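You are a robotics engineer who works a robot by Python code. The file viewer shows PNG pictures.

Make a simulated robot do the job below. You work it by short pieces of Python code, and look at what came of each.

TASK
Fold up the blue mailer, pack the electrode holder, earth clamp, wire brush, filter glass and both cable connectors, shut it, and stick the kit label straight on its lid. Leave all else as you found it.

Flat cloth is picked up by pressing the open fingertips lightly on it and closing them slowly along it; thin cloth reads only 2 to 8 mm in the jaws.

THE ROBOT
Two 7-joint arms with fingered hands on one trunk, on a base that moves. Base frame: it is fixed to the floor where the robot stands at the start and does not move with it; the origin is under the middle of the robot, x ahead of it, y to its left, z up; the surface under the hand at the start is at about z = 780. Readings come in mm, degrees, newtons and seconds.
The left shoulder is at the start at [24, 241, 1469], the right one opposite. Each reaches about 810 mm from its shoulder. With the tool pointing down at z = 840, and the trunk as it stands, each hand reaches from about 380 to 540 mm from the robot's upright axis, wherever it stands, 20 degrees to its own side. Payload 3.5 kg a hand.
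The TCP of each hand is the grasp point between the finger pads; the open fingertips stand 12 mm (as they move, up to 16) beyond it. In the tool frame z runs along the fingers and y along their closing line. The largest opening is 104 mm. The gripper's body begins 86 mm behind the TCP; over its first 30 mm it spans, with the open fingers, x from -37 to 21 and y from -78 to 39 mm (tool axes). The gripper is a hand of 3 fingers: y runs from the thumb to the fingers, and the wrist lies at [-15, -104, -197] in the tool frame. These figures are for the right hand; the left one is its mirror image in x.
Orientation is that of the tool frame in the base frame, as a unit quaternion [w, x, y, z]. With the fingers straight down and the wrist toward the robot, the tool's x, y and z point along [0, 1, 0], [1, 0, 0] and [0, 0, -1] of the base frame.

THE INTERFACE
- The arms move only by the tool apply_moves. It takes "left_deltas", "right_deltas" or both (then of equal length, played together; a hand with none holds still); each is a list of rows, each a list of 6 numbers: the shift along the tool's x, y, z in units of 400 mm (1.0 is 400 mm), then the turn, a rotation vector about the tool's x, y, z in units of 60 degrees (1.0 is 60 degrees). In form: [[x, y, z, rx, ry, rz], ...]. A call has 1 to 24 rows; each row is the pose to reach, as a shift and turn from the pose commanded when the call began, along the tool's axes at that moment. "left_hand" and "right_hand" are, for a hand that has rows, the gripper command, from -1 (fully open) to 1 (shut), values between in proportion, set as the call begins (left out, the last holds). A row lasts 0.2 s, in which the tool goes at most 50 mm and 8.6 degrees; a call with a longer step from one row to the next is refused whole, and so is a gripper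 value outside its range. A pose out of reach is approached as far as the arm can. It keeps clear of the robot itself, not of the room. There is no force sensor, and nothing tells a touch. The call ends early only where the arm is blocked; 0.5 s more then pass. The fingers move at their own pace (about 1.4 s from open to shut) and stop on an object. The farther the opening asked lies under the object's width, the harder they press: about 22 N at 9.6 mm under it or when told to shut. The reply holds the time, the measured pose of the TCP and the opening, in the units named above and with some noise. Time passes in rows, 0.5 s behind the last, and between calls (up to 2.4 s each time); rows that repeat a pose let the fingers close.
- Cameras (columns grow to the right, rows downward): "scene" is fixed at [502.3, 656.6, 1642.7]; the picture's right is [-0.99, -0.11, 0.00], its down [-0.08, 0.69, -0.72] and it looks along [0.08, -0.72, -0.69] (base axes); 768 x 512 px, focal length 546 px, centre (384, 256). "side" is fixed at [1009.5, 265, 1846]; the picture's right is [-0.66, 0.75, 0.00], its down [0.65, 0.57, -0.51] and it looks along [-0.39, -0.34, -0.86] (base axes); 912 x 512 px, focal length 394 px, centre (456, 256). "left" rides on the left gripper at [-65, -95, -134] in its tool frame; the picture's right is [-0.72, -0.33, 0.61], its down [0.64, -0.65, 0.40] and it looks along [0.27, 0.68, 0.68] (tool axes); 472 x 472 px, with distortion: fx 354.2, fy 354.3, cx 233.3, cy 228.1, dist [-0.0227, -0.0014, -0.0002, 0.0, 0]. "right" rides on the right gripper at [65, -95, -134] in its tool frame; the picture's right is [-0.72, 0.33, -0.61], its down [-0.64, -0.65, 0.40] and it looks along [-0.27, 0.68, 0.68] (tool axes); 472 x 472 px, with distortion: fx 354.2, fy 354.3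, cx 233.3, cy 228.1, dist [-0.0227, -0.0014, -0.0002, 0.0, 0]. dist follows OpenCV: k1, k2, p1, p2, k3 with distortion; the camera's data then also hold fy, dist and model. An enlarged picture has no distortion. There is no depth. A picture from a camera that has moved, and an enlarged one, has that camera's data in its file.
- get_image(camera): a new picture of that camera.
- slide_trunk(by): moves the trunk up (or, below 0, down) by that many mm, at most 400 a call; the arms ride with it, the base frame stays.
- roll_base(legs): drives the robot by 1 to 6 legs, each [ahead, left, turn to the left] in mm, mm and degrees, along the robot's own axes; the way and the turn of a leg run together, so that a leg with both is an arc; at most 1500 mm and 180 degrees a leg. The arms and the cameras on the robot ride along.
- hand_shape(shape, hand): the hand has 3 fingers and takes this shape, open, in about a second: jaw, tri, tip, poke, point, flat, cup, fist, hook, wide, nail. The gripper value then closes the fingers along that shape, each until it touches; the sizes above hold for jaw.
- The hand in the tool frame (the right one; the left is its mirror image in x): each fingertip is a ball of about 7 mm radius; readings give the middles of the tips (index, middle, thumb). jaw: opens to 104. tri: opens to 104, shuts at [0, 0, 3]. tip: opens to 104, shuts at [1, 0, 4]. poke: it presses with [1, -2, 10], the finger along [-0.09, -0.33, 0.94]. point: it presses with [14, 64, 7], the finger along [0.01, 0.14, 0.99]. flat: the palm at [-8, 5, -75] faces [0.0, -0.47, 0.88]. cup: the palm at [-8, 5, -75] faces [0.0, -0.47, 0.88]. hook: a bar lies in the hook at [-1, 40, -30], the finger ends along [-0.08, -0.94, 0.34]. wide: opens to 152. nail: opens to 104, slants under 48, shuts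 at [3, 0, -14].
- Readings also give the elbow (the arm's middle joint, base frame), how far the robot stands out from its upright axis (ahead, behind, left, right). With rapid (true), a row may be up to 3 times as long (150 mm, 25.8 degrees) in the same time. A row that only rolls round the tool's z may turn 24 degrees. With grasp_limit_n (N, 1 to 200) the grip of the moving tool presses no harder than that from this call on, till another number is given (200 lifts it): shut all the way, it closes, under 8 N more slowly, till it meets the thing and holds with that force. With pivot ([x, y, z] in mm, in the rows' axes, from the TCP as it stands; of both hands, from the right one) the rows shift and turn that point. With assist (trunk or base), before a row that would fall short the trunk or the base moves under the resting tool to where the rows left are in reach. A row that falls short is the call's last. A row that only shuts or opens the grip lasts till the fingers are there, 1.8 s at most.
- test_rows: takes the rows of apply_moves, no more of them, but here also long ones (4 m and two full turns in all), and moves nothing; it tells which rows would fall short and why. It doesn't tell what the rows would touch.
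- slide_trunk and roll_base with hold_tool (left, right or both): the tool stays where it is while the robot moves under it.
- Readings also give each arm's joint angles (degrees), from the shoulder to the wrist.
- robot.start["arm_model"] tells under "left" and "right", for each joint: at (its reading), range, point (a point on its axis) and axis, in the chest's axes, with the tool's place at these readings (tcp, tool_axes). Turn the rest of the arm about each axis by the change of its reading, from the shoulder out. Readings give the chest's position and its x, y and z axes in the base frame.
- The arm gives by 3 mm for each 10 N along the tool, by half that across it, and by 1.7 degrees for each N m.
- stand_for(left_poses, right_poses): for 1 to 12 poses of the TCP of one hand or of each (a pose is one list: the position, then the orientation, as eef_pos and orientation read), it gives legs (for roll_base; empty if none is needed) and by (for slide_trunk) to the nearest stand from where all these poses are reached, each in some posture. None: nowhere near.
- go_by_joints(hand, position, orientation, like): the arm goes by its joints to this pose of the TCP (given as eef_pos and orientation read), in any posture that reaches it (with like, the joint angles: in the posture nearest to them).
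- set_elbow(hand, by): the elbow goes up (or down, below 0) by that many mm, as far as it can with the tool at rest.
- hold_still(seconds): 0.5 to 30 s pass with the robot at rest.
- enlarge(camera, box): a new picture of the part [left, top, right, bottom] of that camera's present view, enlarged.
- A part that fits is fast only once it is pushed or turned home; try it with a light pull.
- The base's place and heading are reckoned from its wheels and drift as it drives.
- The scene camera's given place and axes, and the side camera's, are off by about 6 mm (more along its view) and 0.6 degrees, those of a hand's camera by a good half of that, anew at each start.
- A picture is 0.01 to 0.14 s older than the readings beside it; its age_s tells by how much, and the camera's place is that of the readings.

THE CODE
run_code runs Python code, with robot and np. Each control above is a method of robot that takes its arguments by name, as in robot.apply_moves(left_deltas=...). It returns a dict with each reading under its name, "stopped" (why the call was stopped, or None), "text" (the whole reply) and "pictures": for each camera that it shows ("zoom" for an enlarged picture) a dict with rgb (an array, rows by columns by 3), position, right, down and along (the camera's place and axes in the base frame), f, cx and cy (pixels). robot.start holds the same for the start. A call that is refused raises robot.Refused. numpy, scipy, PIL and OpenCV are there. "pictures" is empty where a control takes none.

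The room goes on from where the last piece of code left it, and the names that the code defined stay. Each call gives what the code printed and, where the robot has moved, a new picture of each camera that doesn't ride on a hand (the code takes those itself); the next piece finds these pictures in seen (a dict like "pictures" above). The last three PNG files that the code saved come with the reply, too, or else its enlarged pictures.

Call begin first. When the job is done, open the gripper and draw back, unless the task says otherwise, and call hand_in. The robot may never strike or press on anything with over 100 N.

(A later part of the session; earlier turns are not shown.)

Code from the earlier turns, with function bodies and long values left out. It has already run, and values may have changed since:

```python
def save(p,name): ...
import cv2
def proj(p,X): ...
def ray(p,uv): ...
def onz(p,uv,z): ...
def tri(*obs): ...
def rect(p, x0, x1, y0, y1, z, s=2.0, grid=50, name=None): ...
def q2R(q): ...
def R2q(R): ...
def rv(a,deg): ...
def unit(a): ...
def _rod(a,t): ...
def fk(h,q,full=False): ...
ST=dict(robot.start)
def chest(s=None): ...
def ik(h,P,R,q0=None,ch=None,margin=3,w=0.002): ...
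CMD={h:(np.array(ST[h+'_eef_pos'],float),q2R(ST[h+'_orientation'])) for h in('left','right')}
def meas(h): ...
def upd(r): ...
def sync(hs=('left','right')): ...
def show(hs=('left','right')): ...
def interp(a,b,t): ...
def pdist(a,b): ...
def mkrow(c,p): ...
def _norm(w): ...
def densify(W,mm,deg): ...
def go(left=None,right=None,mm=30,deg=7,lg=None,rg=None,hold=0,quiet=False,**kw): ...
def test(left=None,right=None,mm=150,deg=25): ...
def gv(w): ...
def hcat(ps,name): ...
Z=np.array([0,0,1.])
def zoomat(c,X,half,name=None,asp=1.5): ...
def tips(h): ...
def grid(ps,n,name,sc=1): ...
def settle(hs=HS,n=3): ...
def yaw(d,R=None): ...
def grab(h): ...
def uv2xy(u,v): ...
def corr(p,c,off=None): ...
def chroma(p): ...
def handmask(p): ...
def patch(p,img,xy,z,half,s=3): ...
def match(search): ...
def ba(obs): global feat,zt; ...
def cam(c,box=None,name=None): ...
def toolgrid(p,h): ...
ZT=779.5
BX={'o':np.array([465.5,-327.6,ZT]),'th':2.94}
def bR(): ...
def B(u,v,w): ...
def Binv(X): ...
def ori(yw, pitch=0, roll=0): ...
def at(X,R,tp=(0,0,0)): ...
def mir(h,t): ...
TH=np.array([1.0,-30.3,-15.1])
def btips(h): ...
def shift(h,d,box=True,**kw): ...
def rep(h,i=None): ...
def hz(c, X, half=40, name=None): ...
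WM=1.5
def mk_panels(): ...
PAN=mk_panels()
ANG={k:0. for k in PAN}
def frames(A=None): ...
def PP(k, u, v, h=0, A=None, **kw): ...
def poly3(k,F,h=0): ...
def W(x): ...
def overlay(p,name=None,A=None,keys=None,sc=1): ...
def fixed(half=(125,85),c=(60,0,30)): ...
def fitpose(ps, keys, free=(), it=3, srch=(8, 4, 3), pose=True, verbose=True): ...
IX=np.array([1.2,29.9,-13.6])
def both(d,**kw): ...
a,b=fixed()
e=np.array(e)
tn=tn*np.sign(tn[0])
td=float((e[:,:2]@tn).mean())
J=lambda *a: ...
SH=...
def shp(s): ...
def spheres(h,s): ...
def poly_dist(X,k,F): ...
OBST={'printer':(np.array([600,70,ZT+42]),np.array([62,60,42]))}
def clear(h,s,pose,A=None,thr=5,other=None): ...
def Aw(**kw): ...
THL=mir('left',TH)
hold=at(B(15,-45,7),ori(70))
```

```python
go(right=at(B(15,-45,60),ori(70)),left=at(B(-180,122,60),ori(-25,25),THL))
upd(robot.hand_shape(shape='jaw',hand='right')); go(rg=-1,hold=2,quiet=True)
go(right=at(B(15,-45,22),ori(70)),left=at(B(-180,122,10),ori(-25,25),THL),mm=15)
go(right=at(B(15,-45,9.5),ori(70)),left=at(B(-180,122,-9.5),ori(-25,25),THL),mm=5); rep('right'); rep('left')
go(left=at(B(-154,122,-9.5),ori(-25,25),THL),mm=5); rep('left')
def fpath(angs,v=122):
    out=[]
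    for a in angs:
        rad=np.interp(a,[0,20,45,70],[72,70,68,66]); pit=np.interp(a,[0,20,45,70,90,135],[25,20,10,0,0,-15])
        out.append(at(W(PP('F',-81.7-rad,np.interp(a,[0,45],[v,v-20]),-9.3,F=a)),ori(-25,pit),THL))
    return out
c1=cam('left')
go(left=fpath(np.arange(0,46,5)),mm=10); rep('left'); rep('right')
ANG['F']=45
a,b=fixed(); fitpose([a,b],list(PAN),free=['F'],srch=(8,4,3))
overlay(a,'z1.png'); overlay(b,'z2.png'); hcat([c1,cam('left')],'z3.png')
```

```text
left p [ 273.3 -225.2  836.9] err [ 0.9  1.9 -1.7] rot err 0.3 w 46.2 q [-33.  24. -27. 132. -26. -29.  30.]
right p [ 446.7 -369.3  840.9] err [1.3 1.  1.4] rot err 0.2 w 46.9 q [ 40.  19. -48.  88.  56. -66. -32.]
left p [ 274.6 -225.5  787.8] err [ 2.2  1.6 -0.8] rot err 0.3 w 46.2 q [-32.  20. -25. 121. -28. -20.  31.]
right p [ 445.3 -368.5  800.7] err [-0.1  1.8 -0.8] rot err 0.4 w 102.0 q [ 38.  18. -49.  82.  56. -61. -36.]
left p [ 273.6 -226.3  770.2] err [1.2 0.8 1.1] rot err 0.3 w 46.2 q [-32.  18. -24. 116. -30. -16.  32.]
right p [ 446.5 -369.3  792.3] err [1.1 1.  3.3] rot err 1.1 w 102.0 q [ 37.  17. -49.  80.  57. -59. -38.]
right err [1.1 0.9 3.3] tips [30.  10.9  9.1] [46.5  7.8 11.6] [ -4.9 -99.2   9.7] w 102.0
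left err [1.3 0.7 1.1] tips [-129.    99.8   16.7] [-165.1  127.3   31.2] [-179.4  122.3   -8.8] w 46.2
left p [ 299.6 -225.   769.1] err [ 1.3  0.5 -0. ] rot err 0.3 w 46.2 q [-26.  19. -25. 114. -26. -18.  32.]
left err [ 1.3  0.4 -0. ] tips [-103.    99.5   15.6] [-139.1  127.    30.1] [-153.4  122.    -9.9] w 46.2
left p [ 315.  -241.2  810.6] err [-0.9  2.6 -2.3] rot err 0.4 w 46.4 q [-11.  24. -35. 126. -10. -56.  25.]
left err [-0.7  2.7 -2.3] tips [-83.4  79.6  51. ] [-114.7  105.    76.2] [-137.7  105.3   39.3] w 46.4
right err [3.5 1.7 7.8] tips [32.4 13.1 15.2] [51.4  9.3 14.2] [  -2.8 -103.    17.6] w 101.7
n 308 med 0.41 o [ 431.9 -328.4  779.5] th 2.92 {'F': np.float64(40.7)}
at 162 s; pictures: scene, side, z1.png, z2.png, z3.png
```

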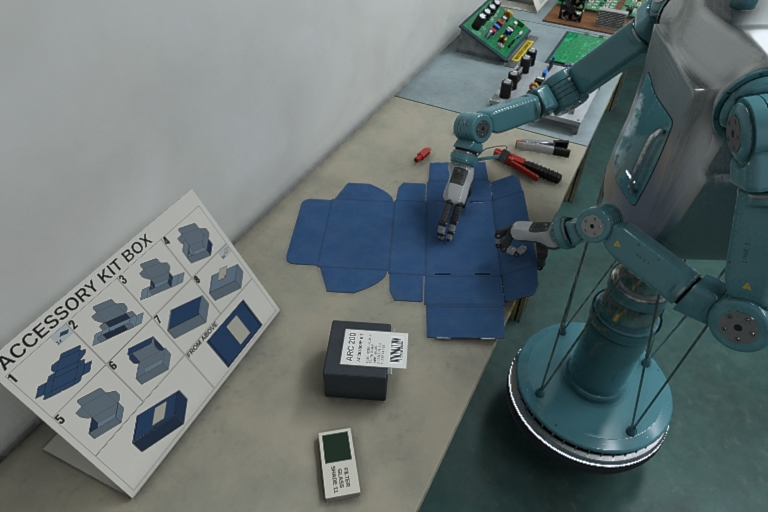

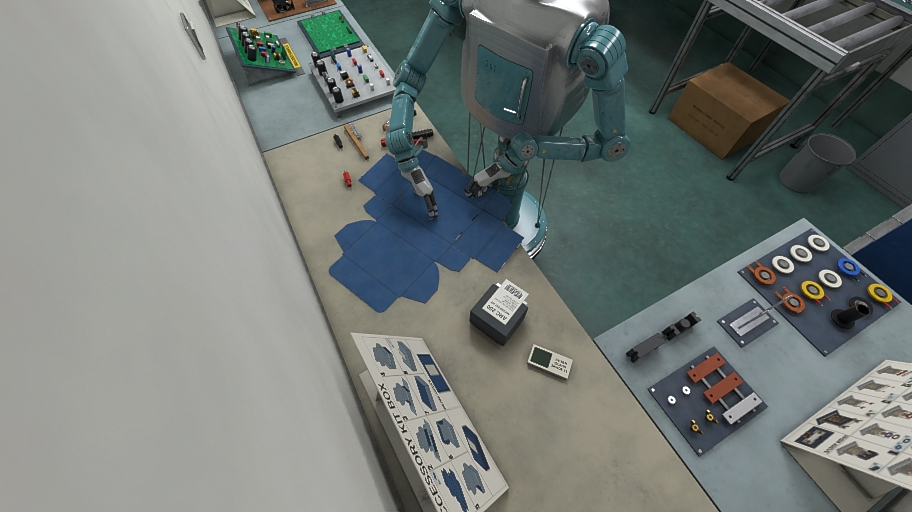

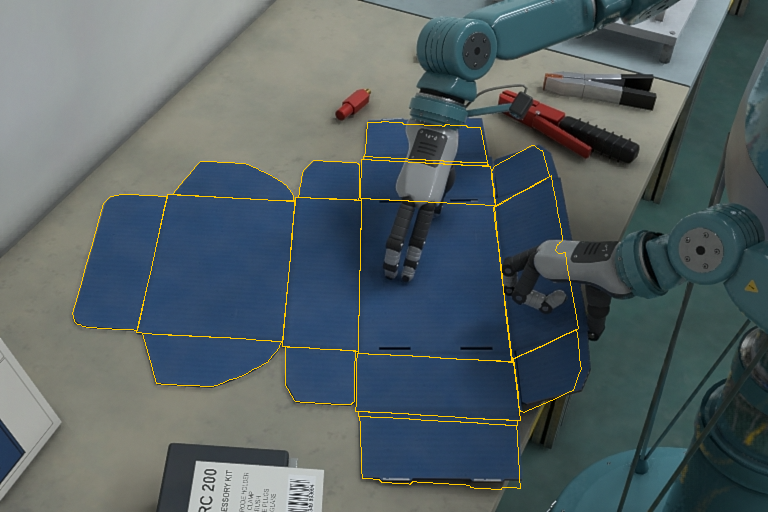

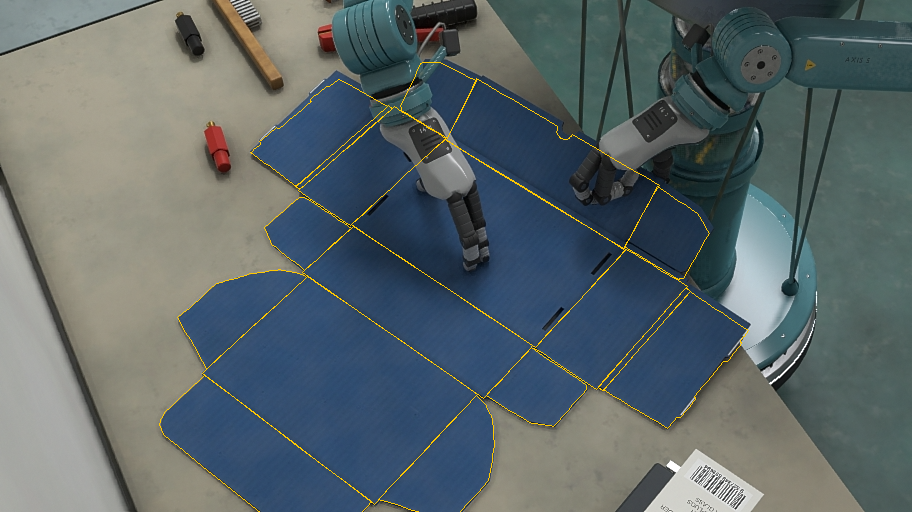

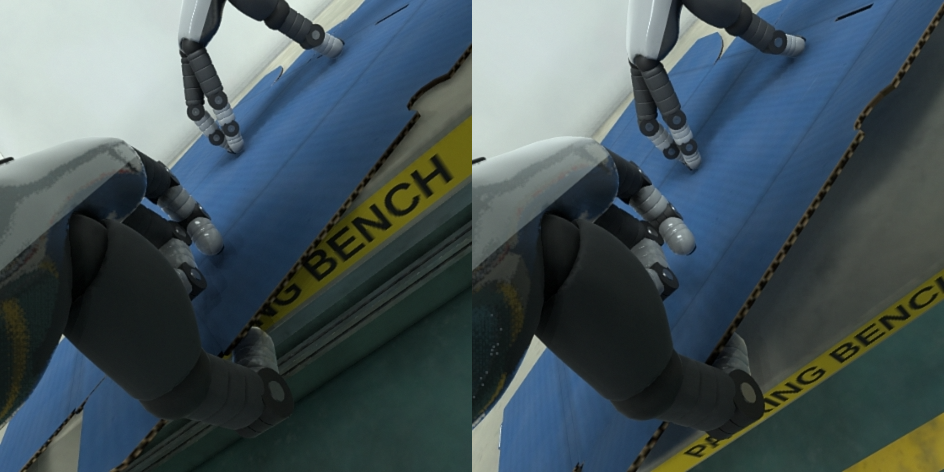

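```python
go(left=fpath(np.arange(40,-1,-5)),mm=10); rep('left'); rep('right')
ANG['F']=5
a,b=fixed(); c=cam('left'); fitpose([a,b],[k for k in PAN if 'F' not in k],srch=(8,4,3)); fitpose([a,b,c],['F','eFL','eFR'],free=['F'],pose=False,srch=(12,6,3))
overlay(a,'z1.png'); overlay(b,'z2.png'); overlay(c,'z3.png',sc=1.5)
```

```text
left p [ 305.8 -224.2  770.8] err [ 1.9  2.  -0. ] rot err 0.1 w 46.0 q [-24.  21. -27. 115. -26. -20.  33.]
left err [ 2.   1.9 -0. ] tips [-102.1  100.8   17.3] [-138.1  128.4   31.8] [-151.8  123.5   -8. ] w 46.0
right err [1.8 3.3 4.6] tips [26.2 17.4 12.4] [43.6 13.3 12.2] [ -7.2 -96.3  11.7] w 101.0
n 345 med 0.30 o [ 429.5 -326.   779.5] th 1.36 {}
n 92 med 0.63 o [ 429.5 -326.   779.5] th 1.36 {'F': np.float64(5.9)}
at 164 s; pictures: scene, side, z1.png, z2.png, z3.png
```

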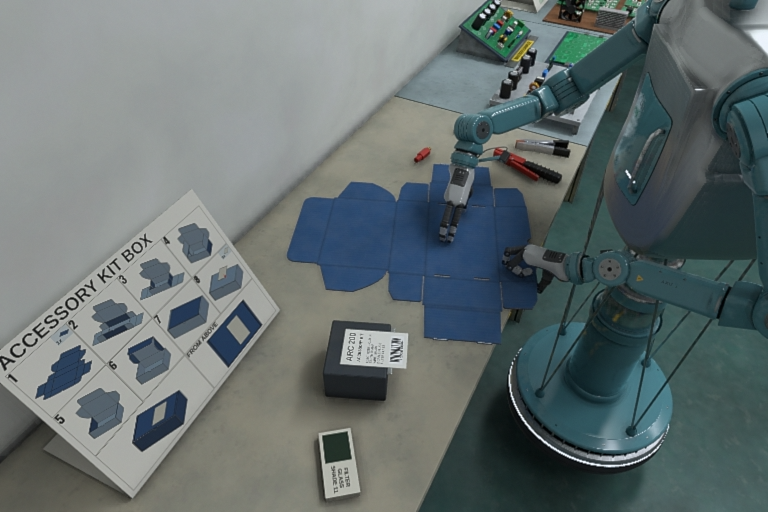

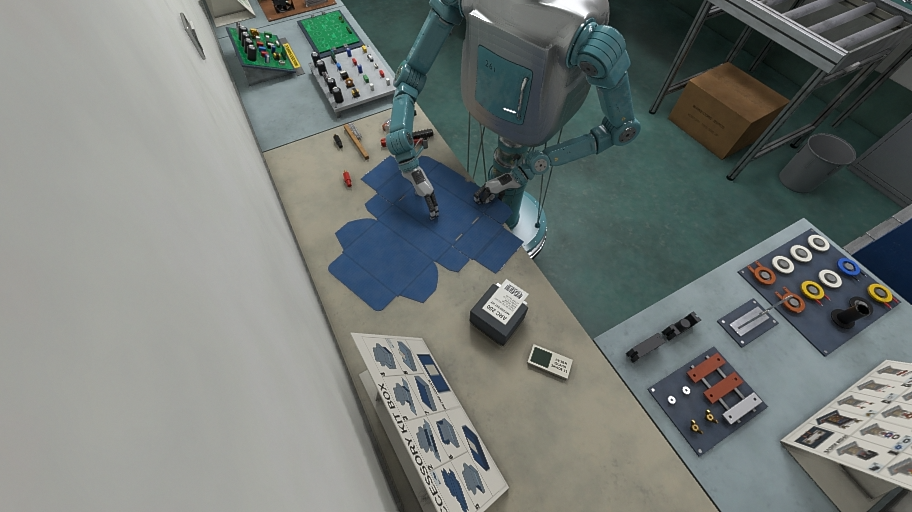

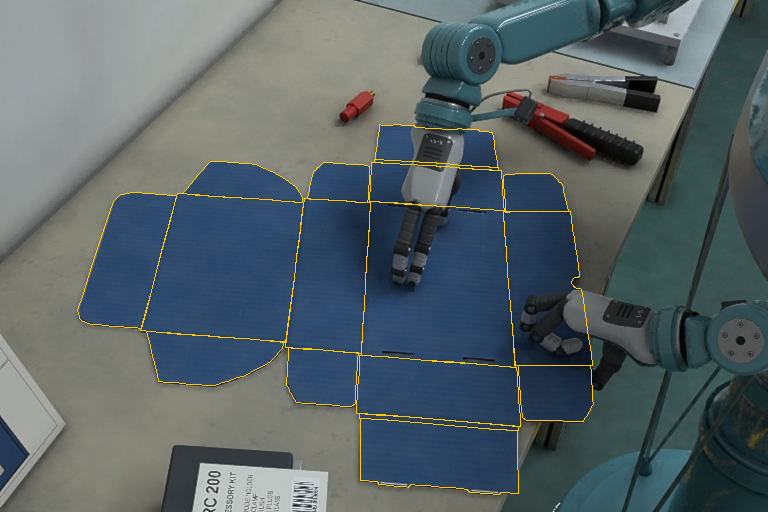

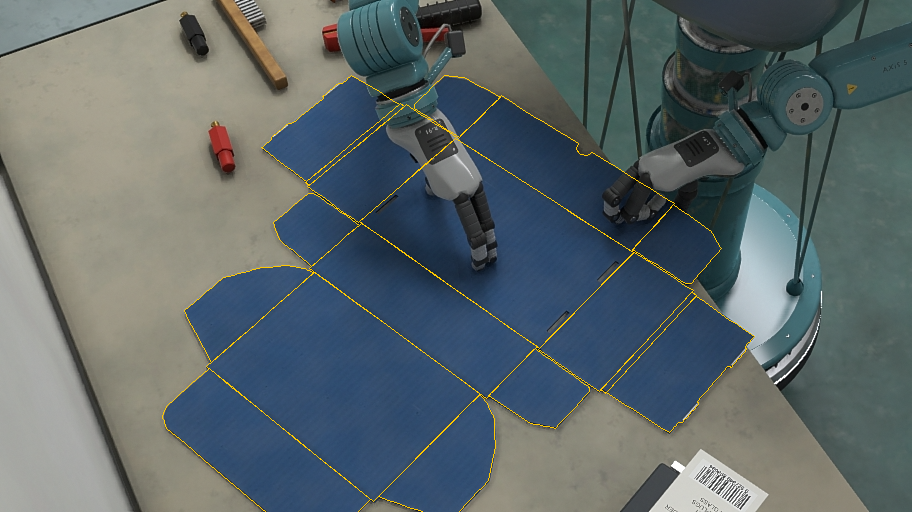

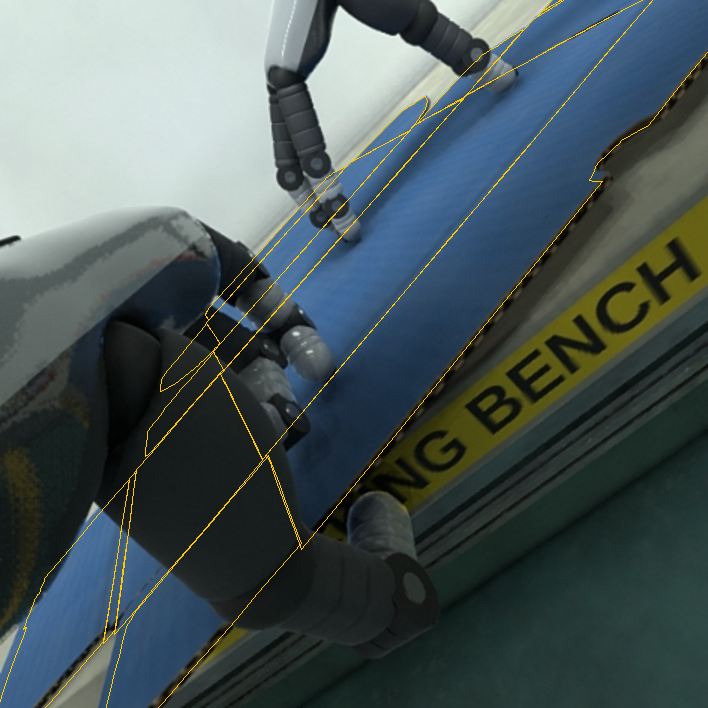

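```python
shift('right',[0,0,20],mm=8)
hold=at(B(-22,-35,7),ori(85))
go(right=at(B(-22,-35,25),ori(85)),mm=15)
go(right=hold,mm=4); rep('right')
for ang in (90,110,120): 
    p=fpath([ang])[0]; print(ang,clear('left','nail',p,Aw(F=ang),other=('right',104,hold)),clear('right',104,hold,Aw(F=ang),thr=8))
go(left=fpath(np.arange(0,61,5)),mm=10); rep('left'); rep('right')
ANG['F']=55
a,b=fixed(); fitpose([a,b],[k for k in PAN if 'F' not in k],srch=(8,4,3)); fitpose([a,b],['F','eFL','eFR'],free=['F'],pose=False,srch=(12,6,3))
overlay(a,'z1.png'); overlay(b,'z2.png')
```

```text
right p [ 408.5 -358.9  805. ] err [0.1 2.6 0.5] rot err 0.4 w 94.7 q [ 38.  19. -52.  85.  62. -65. -46.]
right p [ 409.2 -358.1  792.4] err [0.8 3.4 5.9] rot err 1.3 w 93.7 q [ 37.  18. -52.  83.  63. -63. -49.]
right err [0.9 3.3 5.9] tips [-22.8  26.4  11.2] [-6.5 25.3 11.7] [-26.1 -90.9  10.6] w 93.7
90 {'t3-F': 0.3} {'i3-base': -5.9, 'm2-base': 6.6, 'm3-base': -6.9, 't3-base': -5.7, 'i3-table': -3.0, 'm3-table': -4.0, 't3-table': -2.8}
110 {'t3-F': 0.3} {'i3-base': -5.9, 'm2-base': 6.6, 'm3-base': -6.9, 't3-base': -5.7, 'i3-table': -3.0, 'm3-table': -4.0, 't3-table': -2.8}
120 {'t3-F': 0.2} {'i3-base': -5.9, 'm2-base': 6.6, 'm3-base': -6.9, 't3-base': -5.7, 'i1-F': 6.6, 't1-F': -0.8, 't2-F': 7.3, 'i3-table': -3.0, 'm3-table': -4.0, 't3-table': -2.8}
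left p [ 332.3 -237.2  820.8] err [-0.8  1.3 -0.5] rot err 0.6 w 45.5 q [ -1.  26. -37. 126.   1. -66.  24.]
left err [-0.7  1.4 -0.5] tips [-69.6  78.   58.4] [-98.3 102.4  87.4] [-124.1  103.2   54.2] w 45.5
right err [3.7 2.5 6.1] tips [-19.5  25.5  11.4] [-0.5 27.7 11.6] [-23.8 -89.4  10.6] w 91.1
n 358 med 0.30 o [ 432.6 -324.   779.5] th 0.15 {}
n 88 med 0.24 o [ 432.6 -324.   779.5] th 0.15 {'F': np.float64(53.5)}
at 172 s; pictures: scene, side, z1.png, z2.png
```

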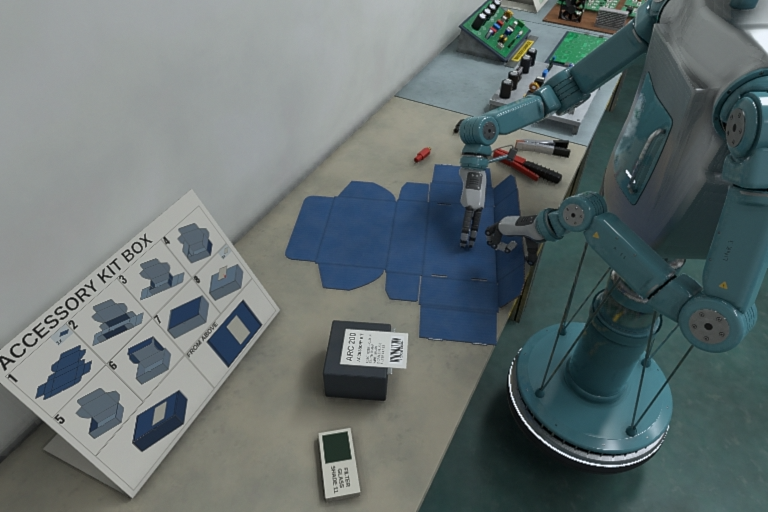

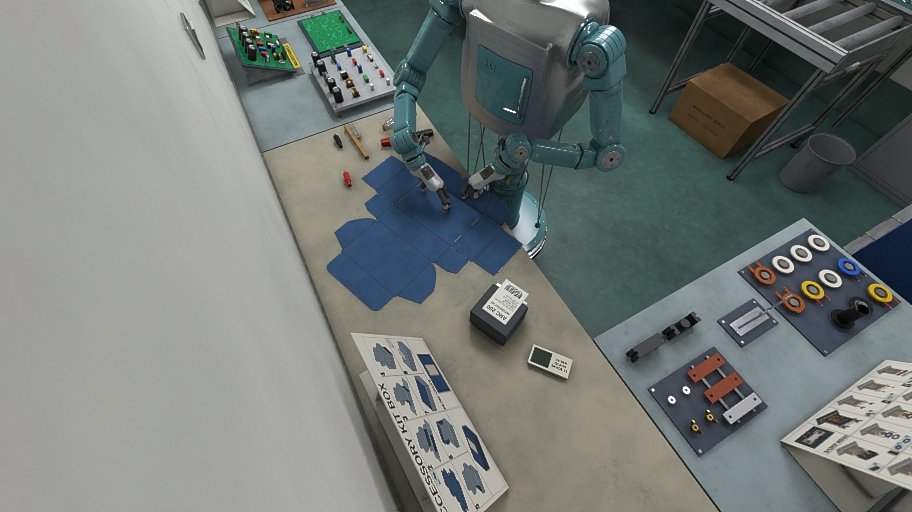

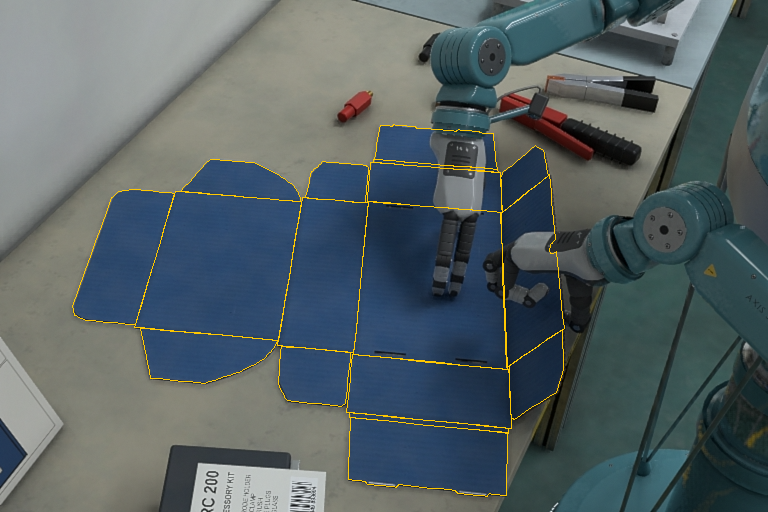

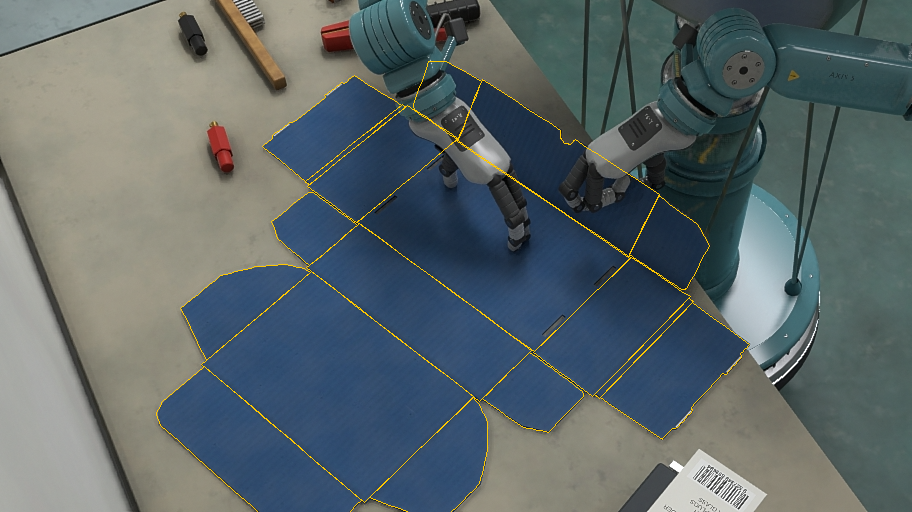

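```python
def fpath(angs,v=85,yw=-15):
    out=[]
    for a in angs:
        rad=np.interp(a,[0,20,45,70],[72,70,68,68]); pit=np.interp(a,[0,20,45,70,90,135],[25,20,10,0,0,-10])
        out.append(at(W(PP('F',-81.7-rad,v,-9.3,F=a)),ori(yw,pit),THL))
    return out
def look(free=(),posekeys=None,extra=(),srch=(10,5,3),half=(125,85),c=(60,0,30),sv=True):
    a,b=fixed(half,c); ps=[a,b]+[cam(h) for h in extra]
    if posekeys is None: posekeys=[k for k in PAN if abs(frames()[k][0][2,2]-1)<1e-3]
    if posekeys: fitpose(ps[:2],posekeys,srch=srch)
    if free: fitpose(ps,[k for k in PAN if k not in posekeys],free=list(free),pose=False,srch=srch)
    if sv:
        overlay(a,'z1.png'); overlay(b,'z2.png')
        if extra: hcat([overlay(p,sc=1.5) for p in ps[2:]],'z3.png')
    return ps
go(left=fpath([45],v=100,yw=-25)+fpath([45])+fpath(np.arange(50,116,5)),mm=10); rep('left'); rep('right')
ANG['F']=110; ps=look(['F'],sv=False); F1=ANG['F']; overlay(ps[1],'z3.png')
go(left=fpath(np.arange(110,59,-10)),mm=15)
ANG['F']=85; ps=look(['F'])
```

```text
left p [ 398.6 -245.1  827.6] err [-0.4  0.4 -1. ] rot err 0.2 w 45.7 q [ 13.  11. -32. 112.   3. -83.  21.]
left err [-0.4  0.4 -1. ] tips [-3.9 70.1 60. ] [-31.2  87.6  94.9] [-62.5  85.6  65.9] w 45.7
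right err [1.2 3.8 6.6] tips [-25.8  24.3  11.9] [-8.2 24.2 10.6] [-28.1 -89.1  11.2] w 90.6
n 392 med 0.29 o [ 432.7 -324.1  779.5] th 0.14 {}
n 7 med 0.17 o [ 432.7 -324.1  779.5] th 0.14 {'F': np.float64(116.0)}
left p [ 341.  -244.5  823.4] err [1.8 1.9 1.1] rot err 0.3 w 45.6 q [ -3.  17. -35. 125.  -9. -70.  26.]
n 361 med 0.30 o [ 432.7 -324.   779.5] th 0.12 {}
n 6 med 0.47 o [ 432.7 -324.   779.5] th 0.12 {'F': np.float64(84.7)}
at 183 s; pictures: scene, side, z3.png, z1.png, z2.png
```

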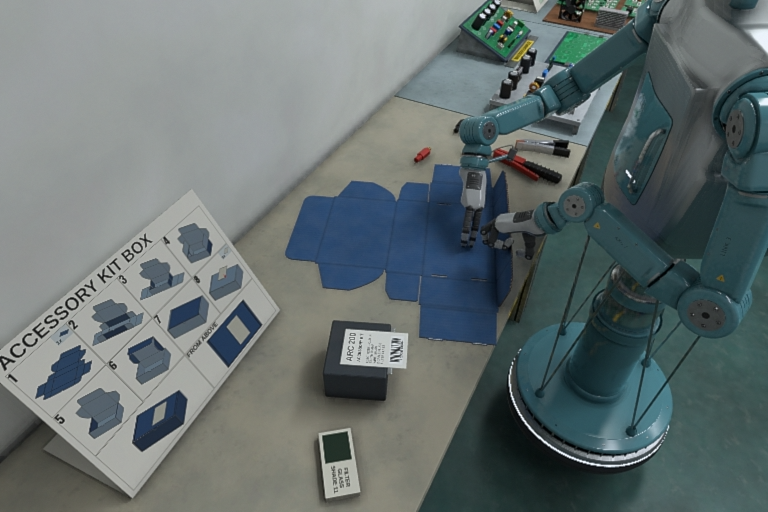

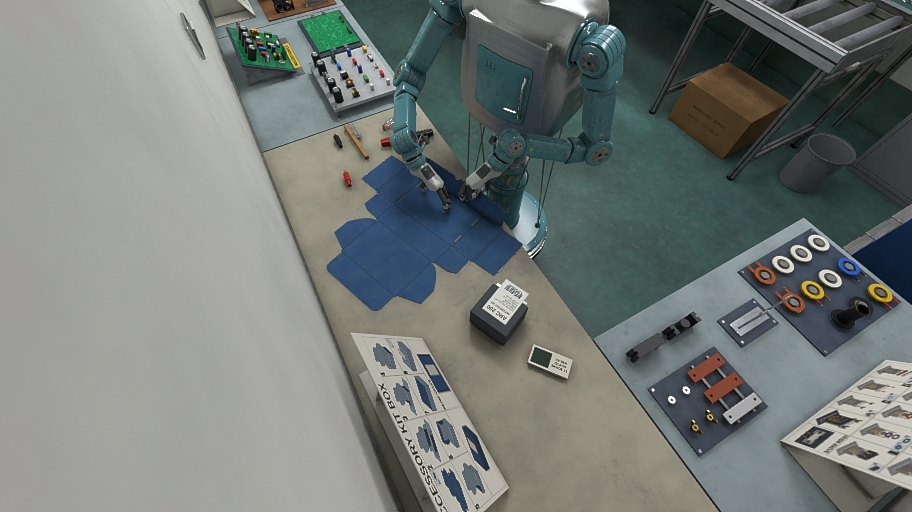

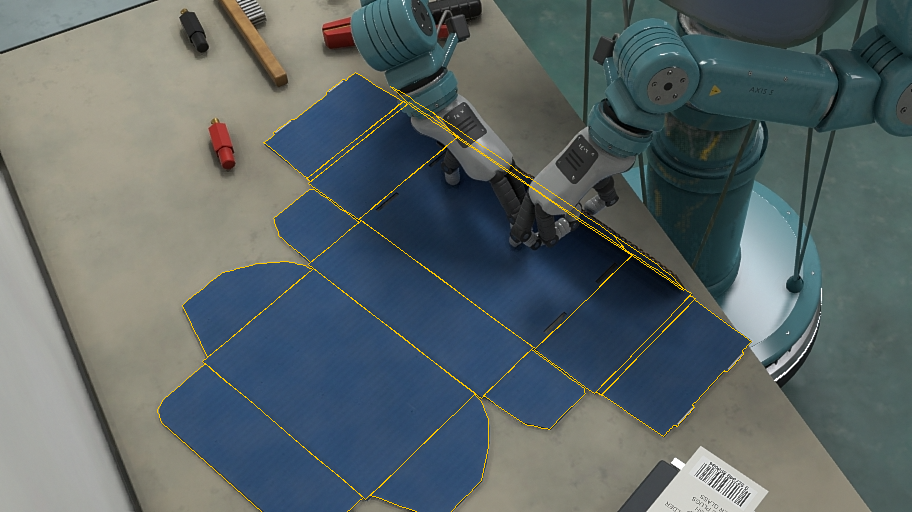

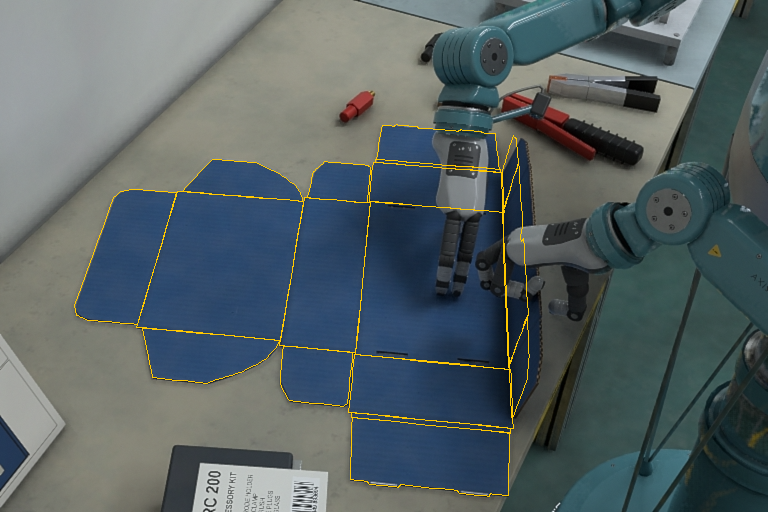

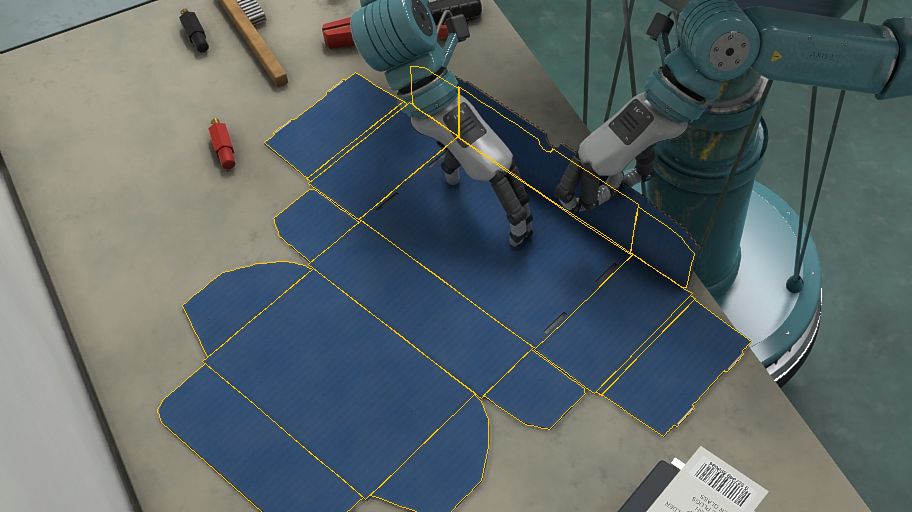

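```python
shift('left',[12,0,12],mm=8); shift('left',[0,0,50])
def desc(k):
    out=[k]
    for j,v in PAN.items():
        if v[0] in out and j not in out: out.append(j)
    return out
def edgepts(k):
    Q=np.array(PAN[k][3],float); out=[]
    hinges=[(PAN[j][1],PAN[j][2]) for j in PAN if j!='base' and (j==k or PAN[j][0]==k)]
    for a,b in zip(Q,np.roll(Q,-1,0)):
        L=np.linalg.norm(b-a)
        if L<8: continue
        e=(b-a)/L
        if any(abs(e@np.array(ax))>.999 and abs(np.cross(np.r_[ax,0],np.r_[a-np.array(pt),0])[2])<1.0 for pt,ax in hinges): continue
        for s in np.arange(2,L-1,4): out.append((a+e*s,e))
    return np.array([o[0] for o in out]),np.array([o[1] for o in out])
EP={k:edgepts(k) for k in PAN}
def grads(p):
    if 'G' not in p:
        im=np.asarray(p['rgb']).astype(np.float32); c=cv2.GaussianBlur(chroma(p)*2.5,(0,0),1.0); l=cv2.GaussianBlur(np.log(im.sum(-1)+40),(0,0),1.0)
        p['G']=[(cv2.Sobel(x,cv2.CV_32F,1,0)/8,cv2.Sobel(x,cv2.CV_32F,0,1)/8) for x in(c,l)]
    return p['G']
def score(ps,keys,A):
    F=frames(A); tot=0
    for k in keys:
        x,e=EP[k]
        if len(x)==0: continue
        R,t=F[k]
        for p in ps:
            hh=1.2*np.sign((p['position']-W(t+R@[*x.mean(0),WM]))@(bR()@R[:,2]))
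            X=W(np.c_[x,np.full(len(x),WM+hh)]@R.T+t); X2=W(np.c_[x+e,np.full(len(x),WM+hh)]@R.T+t)
            dd=X-p['position']; okk=(dd@p['along'])/np.linalg.norm(dd,axis=1)>0.5
            uv=proj(p,X); d=proj(p,X2)-uv; n=np.c_[d[:,1],-d[:,0]]; n/=np.linalg.norm(n,axis=1)[:,None]+1e-9
            uv=uv.astype(np.float32); g=0
            for gx,gy in grads(p):
                a=cv2.remap(gx,uv[None,:,0],uv[None,:,1],cv2.INTER_LINEAR)[0]; b=cv2.remap(gy,uv[None,:,0],uv[None,:,1],cv2.INTER_LINEAR)[0]
                g=g+np.clip(abs(a*n[:,0]+b*n[:,1])-abs(a*n[:,1]-b*n[:,0]),0,0.12)
            tot+=(g*okk).sum()
    return tot
def scan(ps,k,lo,hi,keys=None,st=0.5,quiet=False):
    keys=keys or desc(k); aa=np.arange(lo,hi+.01,st); sc=np.array([score(ps,keys,Aw(**{k:a})) for a in aa])
    pk=[i for i in range(len(aa)) if sc[i]>=sc[max(0,i-4):i+5].max()]; pk.sort(key=lambda i:-sc[i])
    ANG[k]=float(aa[pk[0]])
    if not quiet: print(k,[(float(aa[i]),round(float(sc[i]),1)) for i in pk[:3]])
def ov(ps):
    overlay(ps[0],'z1.png'); overlay(ps[1],'z2.png')
    if len(ps)>2: hcat([overlay(p,sc=1.5) for p in ps[2:]],'z3.png')
ps=list(fixed())+[cam('left')]; scan(ps,'F',50,120); ov(ps)
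```

```text
F [(76.5, 46.7), (65.0, 18.8), (113.5, 18.5)]
at 189 s; pictures: scene, side, z1.png, z2.png, z3.png
```

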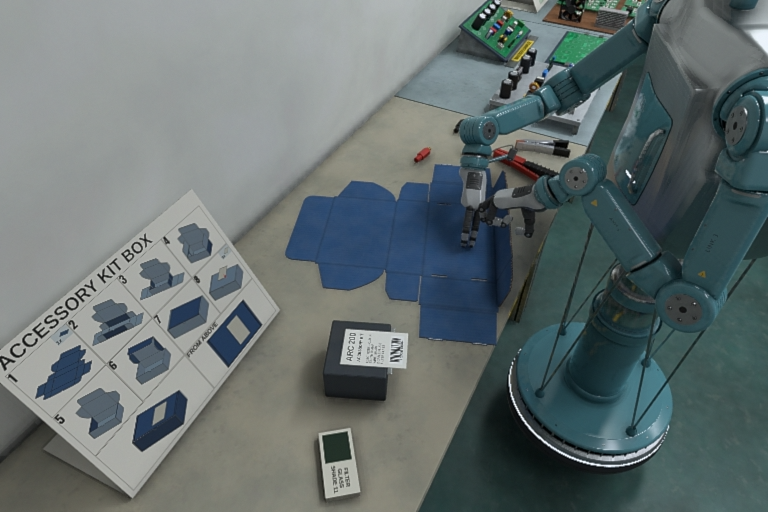

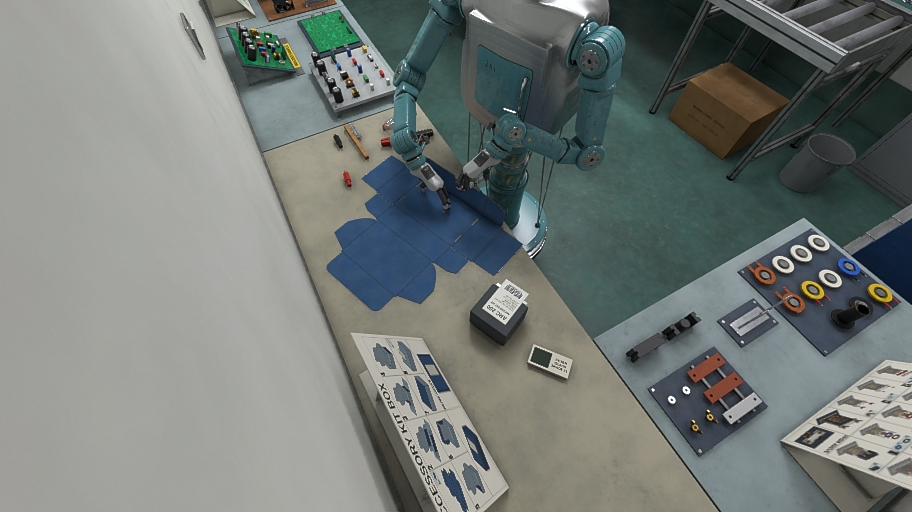

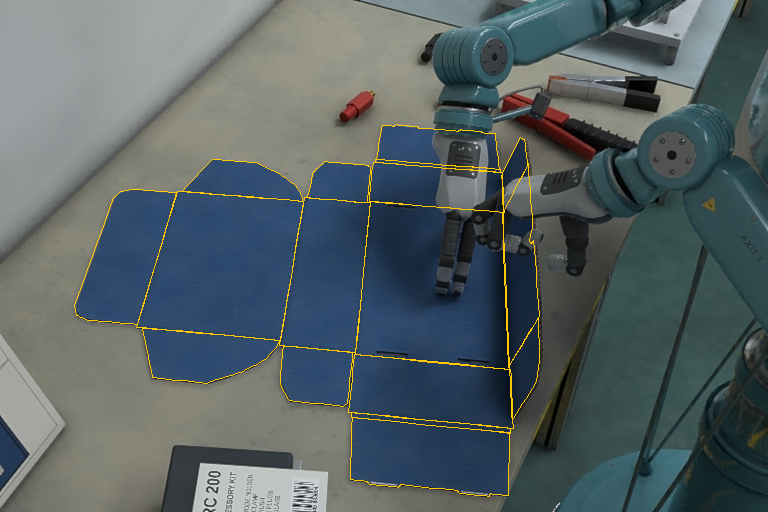

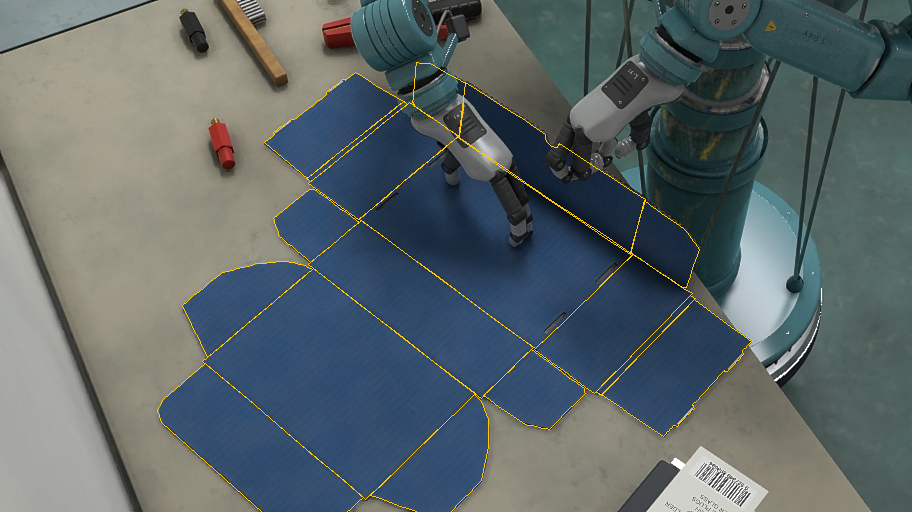

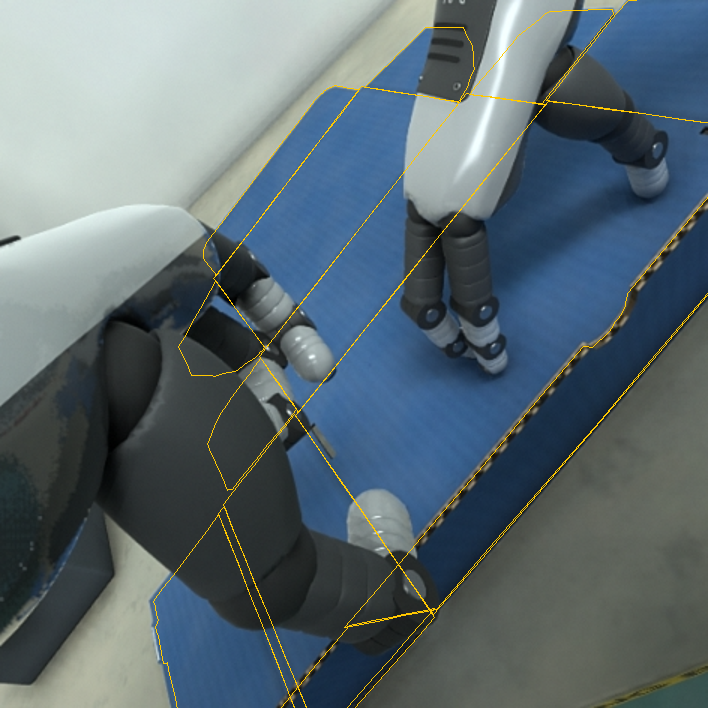

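```python
shift('right',[0,0,25],mm=8)
go(right=at(B(22,-45,28),ori(85)),mm=15)
hold=at(B(22,-45,8.5),ori(85)); go(right=hold,mm=4); rep('right')
def fpath(angs,v=85,yw=-5,rad=70):
    return [at(W(PP('F',-81.7-rad,v,-9.3,F=a)),ori(yw,np.interp(a,[90,135],[0,-5])),THL) for a in angs]
for ang in (110,130,140): 
    p=fpath([ang])[0]; print(ang,clear('left','nail',p,Aw(F=ang),other=('right',104,hold)),clear('right',104,hold,Aw(F=ang),thr=8))
go(left=[at(B(-125,85,105),ori(-5),THL)]+fpath([66]),mm=15)
go(left=fpath(np.arange(70,131,5)),mm=10,hold=3); rep('left'); rep('right')
ps=list(fixed())+[cam('left')]; scan(ps,'F',100,140)
go(left=fpath(np.arange(125,84,-5)),mm=12,quiet=True); shift('left',[-3,0,45])
ps=look(extra=['left'],sv=False); scan(ps,'F',60,120); ov(ps)
```

```text
right p [ 456.2 -367.1  808.3] err [1.4 1.9 0.8] rot err 0.3 w 96.2 q [ 44.  15. -50.  73.  66. -66. -52.]
right p [ 455.4 -367.1  793.1] err [0.6 1.9 5.1] rot err 1.1 w 95.2 q [ 42.  14. -50.  70.  66. -63. -55.]
right err [0.7 1.9 5.1] tips [21.1 14.9 11.7] [38.8 14.3 10.4] [  17.2 -102.9   10.3] w 95.2
110 {'t3-F': 0.3} {'i3-base': -4.4, 'm3-base': -5.4, 't3-base': -4.2, 'i3-table': -1.5, 'm3-table': -2.5, 't3-table': -1.3}
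130 {'t3-F': 0.2} {'i3-base': -4.4, 'm3-base': -5.4, 't3-base': -4.2, 'i3-table': -1.5, 'm3-table': -2.5, 't3-table': -1.3}
140 {'t3-F': 0.2} {'i3-base': -4.4, 'm3-base': -5.4, 't3-base': -4.2, 'i3-table': -1.5, 'm3-table': -2.5, 't3-table': -1.3}
left p [ 345.1 -239.3  826.5] err [1.  1.6 0.4] rot err 0.5 w 45.6 q [ -0.  13. -35. 124. -12. -80.  33.]
left p [ 417.3 -240.   824.4] err [-0.4  0.6  1.2] rot err 0.6 w 45.7 q [ 15.  12. -34. 109.  -2. -82.  32.]
left err [-0.4  0.6  1.2] tips [15.5 80.6 57.6] [-15.3  93.2  91.6] [-45.   87.3  62.6] w 45.7
right err [2.6 3.3 4.1] tips [23.2 16.3 10.7] [42.3 16.  10. ] [ 19.5 -95.8  10.3] w 91.3
F [(132.0, 29.7), (121.5, 22.3), (103.5, 19.8)]
n 358 med 0.31 o [ 435.1 -323.2  779.5] th -0.84 {}
F [(95.0, 47.4), (120.0, 19.0), (71.0, 17.8)]
at 207 s; pictures: scene, side, z1.png, z2.png, z3.png
```

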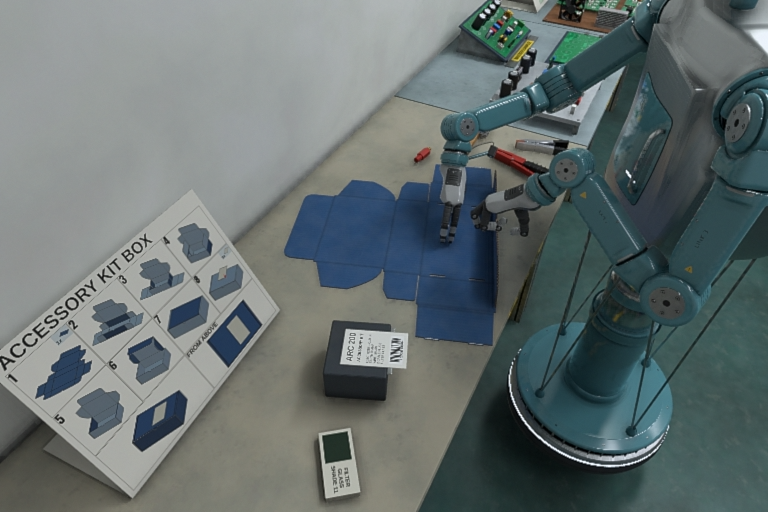

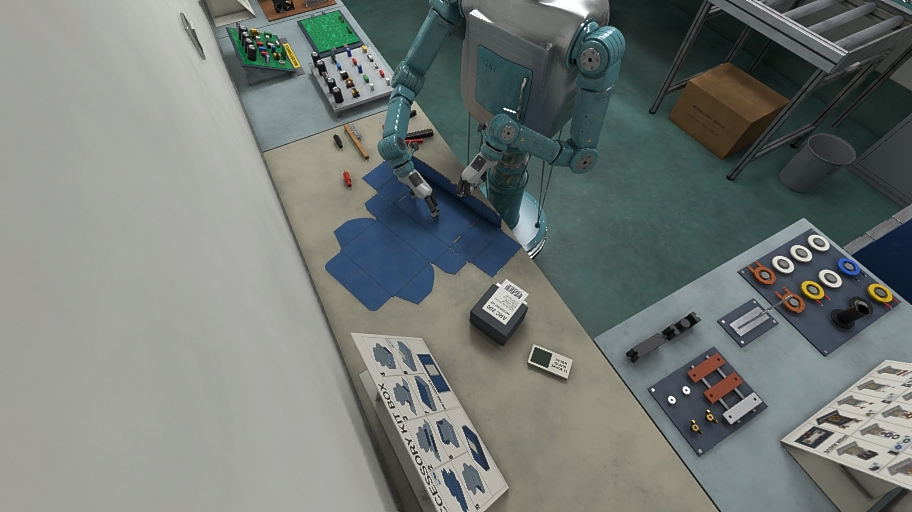

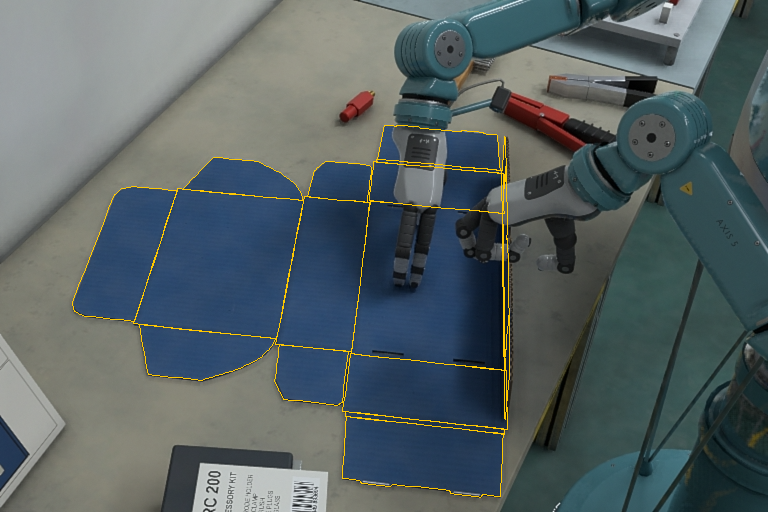

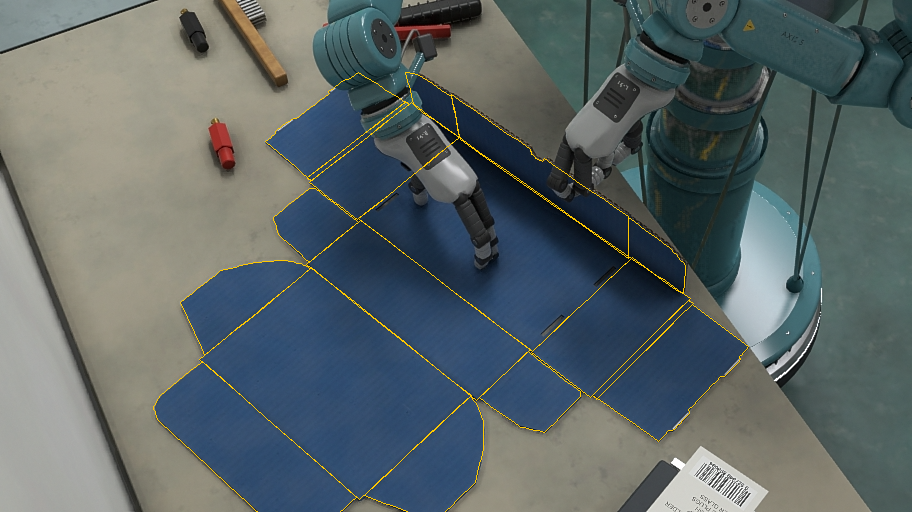

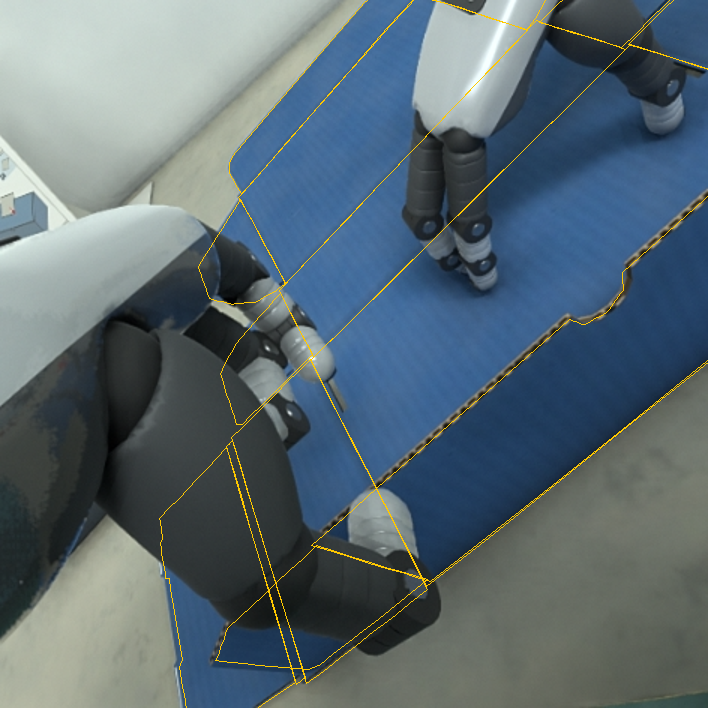

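```python
ANG['F']=94
def dists(h,s,pose,A=None,keys=None):
    n,C,r=SPH(h,s); Xw=pose[0]+C@pose[1].T; X=Binv(Xw); F=frames(A)
    D={k:poly_dist(X,k,F)-r for k in (keys or PAN)}
    dn=np.maximum(td-Xw[:,:2]@tn,0); D['table']=np.where(dn>0,np.hypot(dn,np.maximum(Xw[:,2]-ZT,0)),Xw[:,2]-ZT)-r
    return n,D
_SP={}
def SPH(h,s):
    if (h,s) not in _SP: _SP[h,s]=spheres(h,s)
    return _SP[h,s]
def wrist(h,pose): return pose[0]+pose[1]@mir(h,[-15,-104,-197])
def shoulder(h,ch=None):
    c,C=ch or chest(); return c+C@np.array([20,240.5 if h=='left' else -240.5,0])
def door(h,rho,psi,dip):
    s=1 if h=='right' else -1
    z=np.array([0,s,0.]); y=np.array([np.sin(np.radians(rho)),0,-np.cos(np.radians(rho))]); R=np.array([np.cross(y,z),y,z]).T
    return bR()@rv(Z,-s*psi)@rv([1,0,0],-s*dip)@R
def padpt(w): 
    S=shp(w); return (S['i'][2]+S['m'][2])/2
ch2=(np.array([50,-337,1150.]),rv([0,1,0],9.5))
def kpose(th,rho,psi,dip,w=70,uc=178,vc=-108):
    R=door('right',rho,psi,dip); S=shp(w)
    Fk=frames(Aw(K=th))['lid']; nrm=bR()@Fk[0][:,2]
    off=max((R@(S[k][2]-padpt(w)))@nrm for k in 'im')
    return at(W(PP('lid',uc,vc,-8.5-off,K=th)),R,padpt(w))
for th,rho,psi,dip in((20,25,20,10),(30,35,20,10),(45,45,20,10),(60,55,15,10),(75,65,15,10),(90,75,10,10),(110,80,10,10),(130,80,5,15)):
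    p=kpose(th,rho,psi,dip); q,e=ik('right',*p,ch=ch2)
    print(th,Binv(wrist('right',p)),round(np.linalg.norm(wrist('right',p)-shoulder('right'))),round(np.linalg.norm(wrist('right',p)-shoulder('right',ch2))),q.round(0),round(e,1),clear('right',70,p,Aw(K=th),thr=3))
```

```text
20 [  46.9 -248.   185.2] 524 447 [ 34.  14. -17.  91.  45. -70. 114.] 0.0 {'i2-lid': -1.4, 'i3-lid': -1.4, 'm3-lid': 2.2, 'm1-eKR': -9.0, 'i1-fR': -9.0, 'i2-fR': -8.5, 'i3-fR': -1.7}
30 [  20.8 -243.2  186.8] 501 423 [ 32.  20. -22.  98.  43. -62. 115.] 0.0 {'i2-lid': -2.1, 'i3-lid': -2.1, 'm3-lid': 2.2, 'm1-eKR': -8.8, 'm2-eKR': 2.6, 'i1-fR': -8.5, 'i2-fR': -8.3, 'i3-fR': -2.3}
45 [ -11.2 -240.   191.1] 473 393 [ 25.  16. -17. 107.  37. -62. 107.] 0.0 {'m3-K': 2.6, 'i2-lid': -2.8, 'i3-lid': -2.8, 'm3-lid': 0.6, 'm1-eKR': -4.4, 'm2-eKR': 0.5, 'i1-fR': -6.9, 'i2-fR': -8.2, 'i3-fR': -2.9, 'm1-fR': 1.9, 'm2-fR': 1.7}
60 [ -32.4 -253.7  187.5] 457 375 [ 20.  18. -14. 111.  41. -58.  94.] 0.0 {'m3-K': 2.2, 'i2-lid': -0.9, 'i3-lid': -0.9, 'm3-lid': 0.1, 'm1-eKR': 1.9, 'i1-fR': -9.0, 'i2-fR': -8.5, 'i3-fR': -0.9, 'm1-fR': -0.8, 'm2-fR': 1.7}
75 [ -65.4 -254.8  176.3] 439 352 [ 13.  15. -10. 117.  40. -53.  82.] 0.0 {'m3-K': 2.2, 'i2-lid': 0.5, 'i3-lid': 0.9, 'm3-lid': 0.1, 'i1-fR': -9.0, 'i2-fR': -7.6, 'i3-fR': 0.9, 'm1-fR': -2.5, 'm2-fR': 1.5}
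90 [ -83.1 -273.1  157.9] 439 349 [  9.  23. -13. 118.  52. -41.  69.] 0.0 {'m3-K': 2.4, 'm3-lid': 0.1, 'i1-fR': -9.0, 'i2-fR': -1.3, 'm1-fR': -0.5}
110 [-116.7 -275.   144. ] 426 332 [ -1.  11.  -3. 122.  56. -47.  49.] 0.0 {'m3-K': 2.9, 'm3-lid': 0.1, 'i1-fR': -7.1, 'm1-fR': 0.5, 'palm-fR': -4.8}
130 [-130.6 -285.   149.3] 414 319 [ -3.  17.  -4. 125.  58. -49.  48.] 0.0 {'m3-lid': 0.1, 'palm-fR': -9.8, 't1-fR': 0.3}
at 207 s; pictures: none, as the robot has not moved
```

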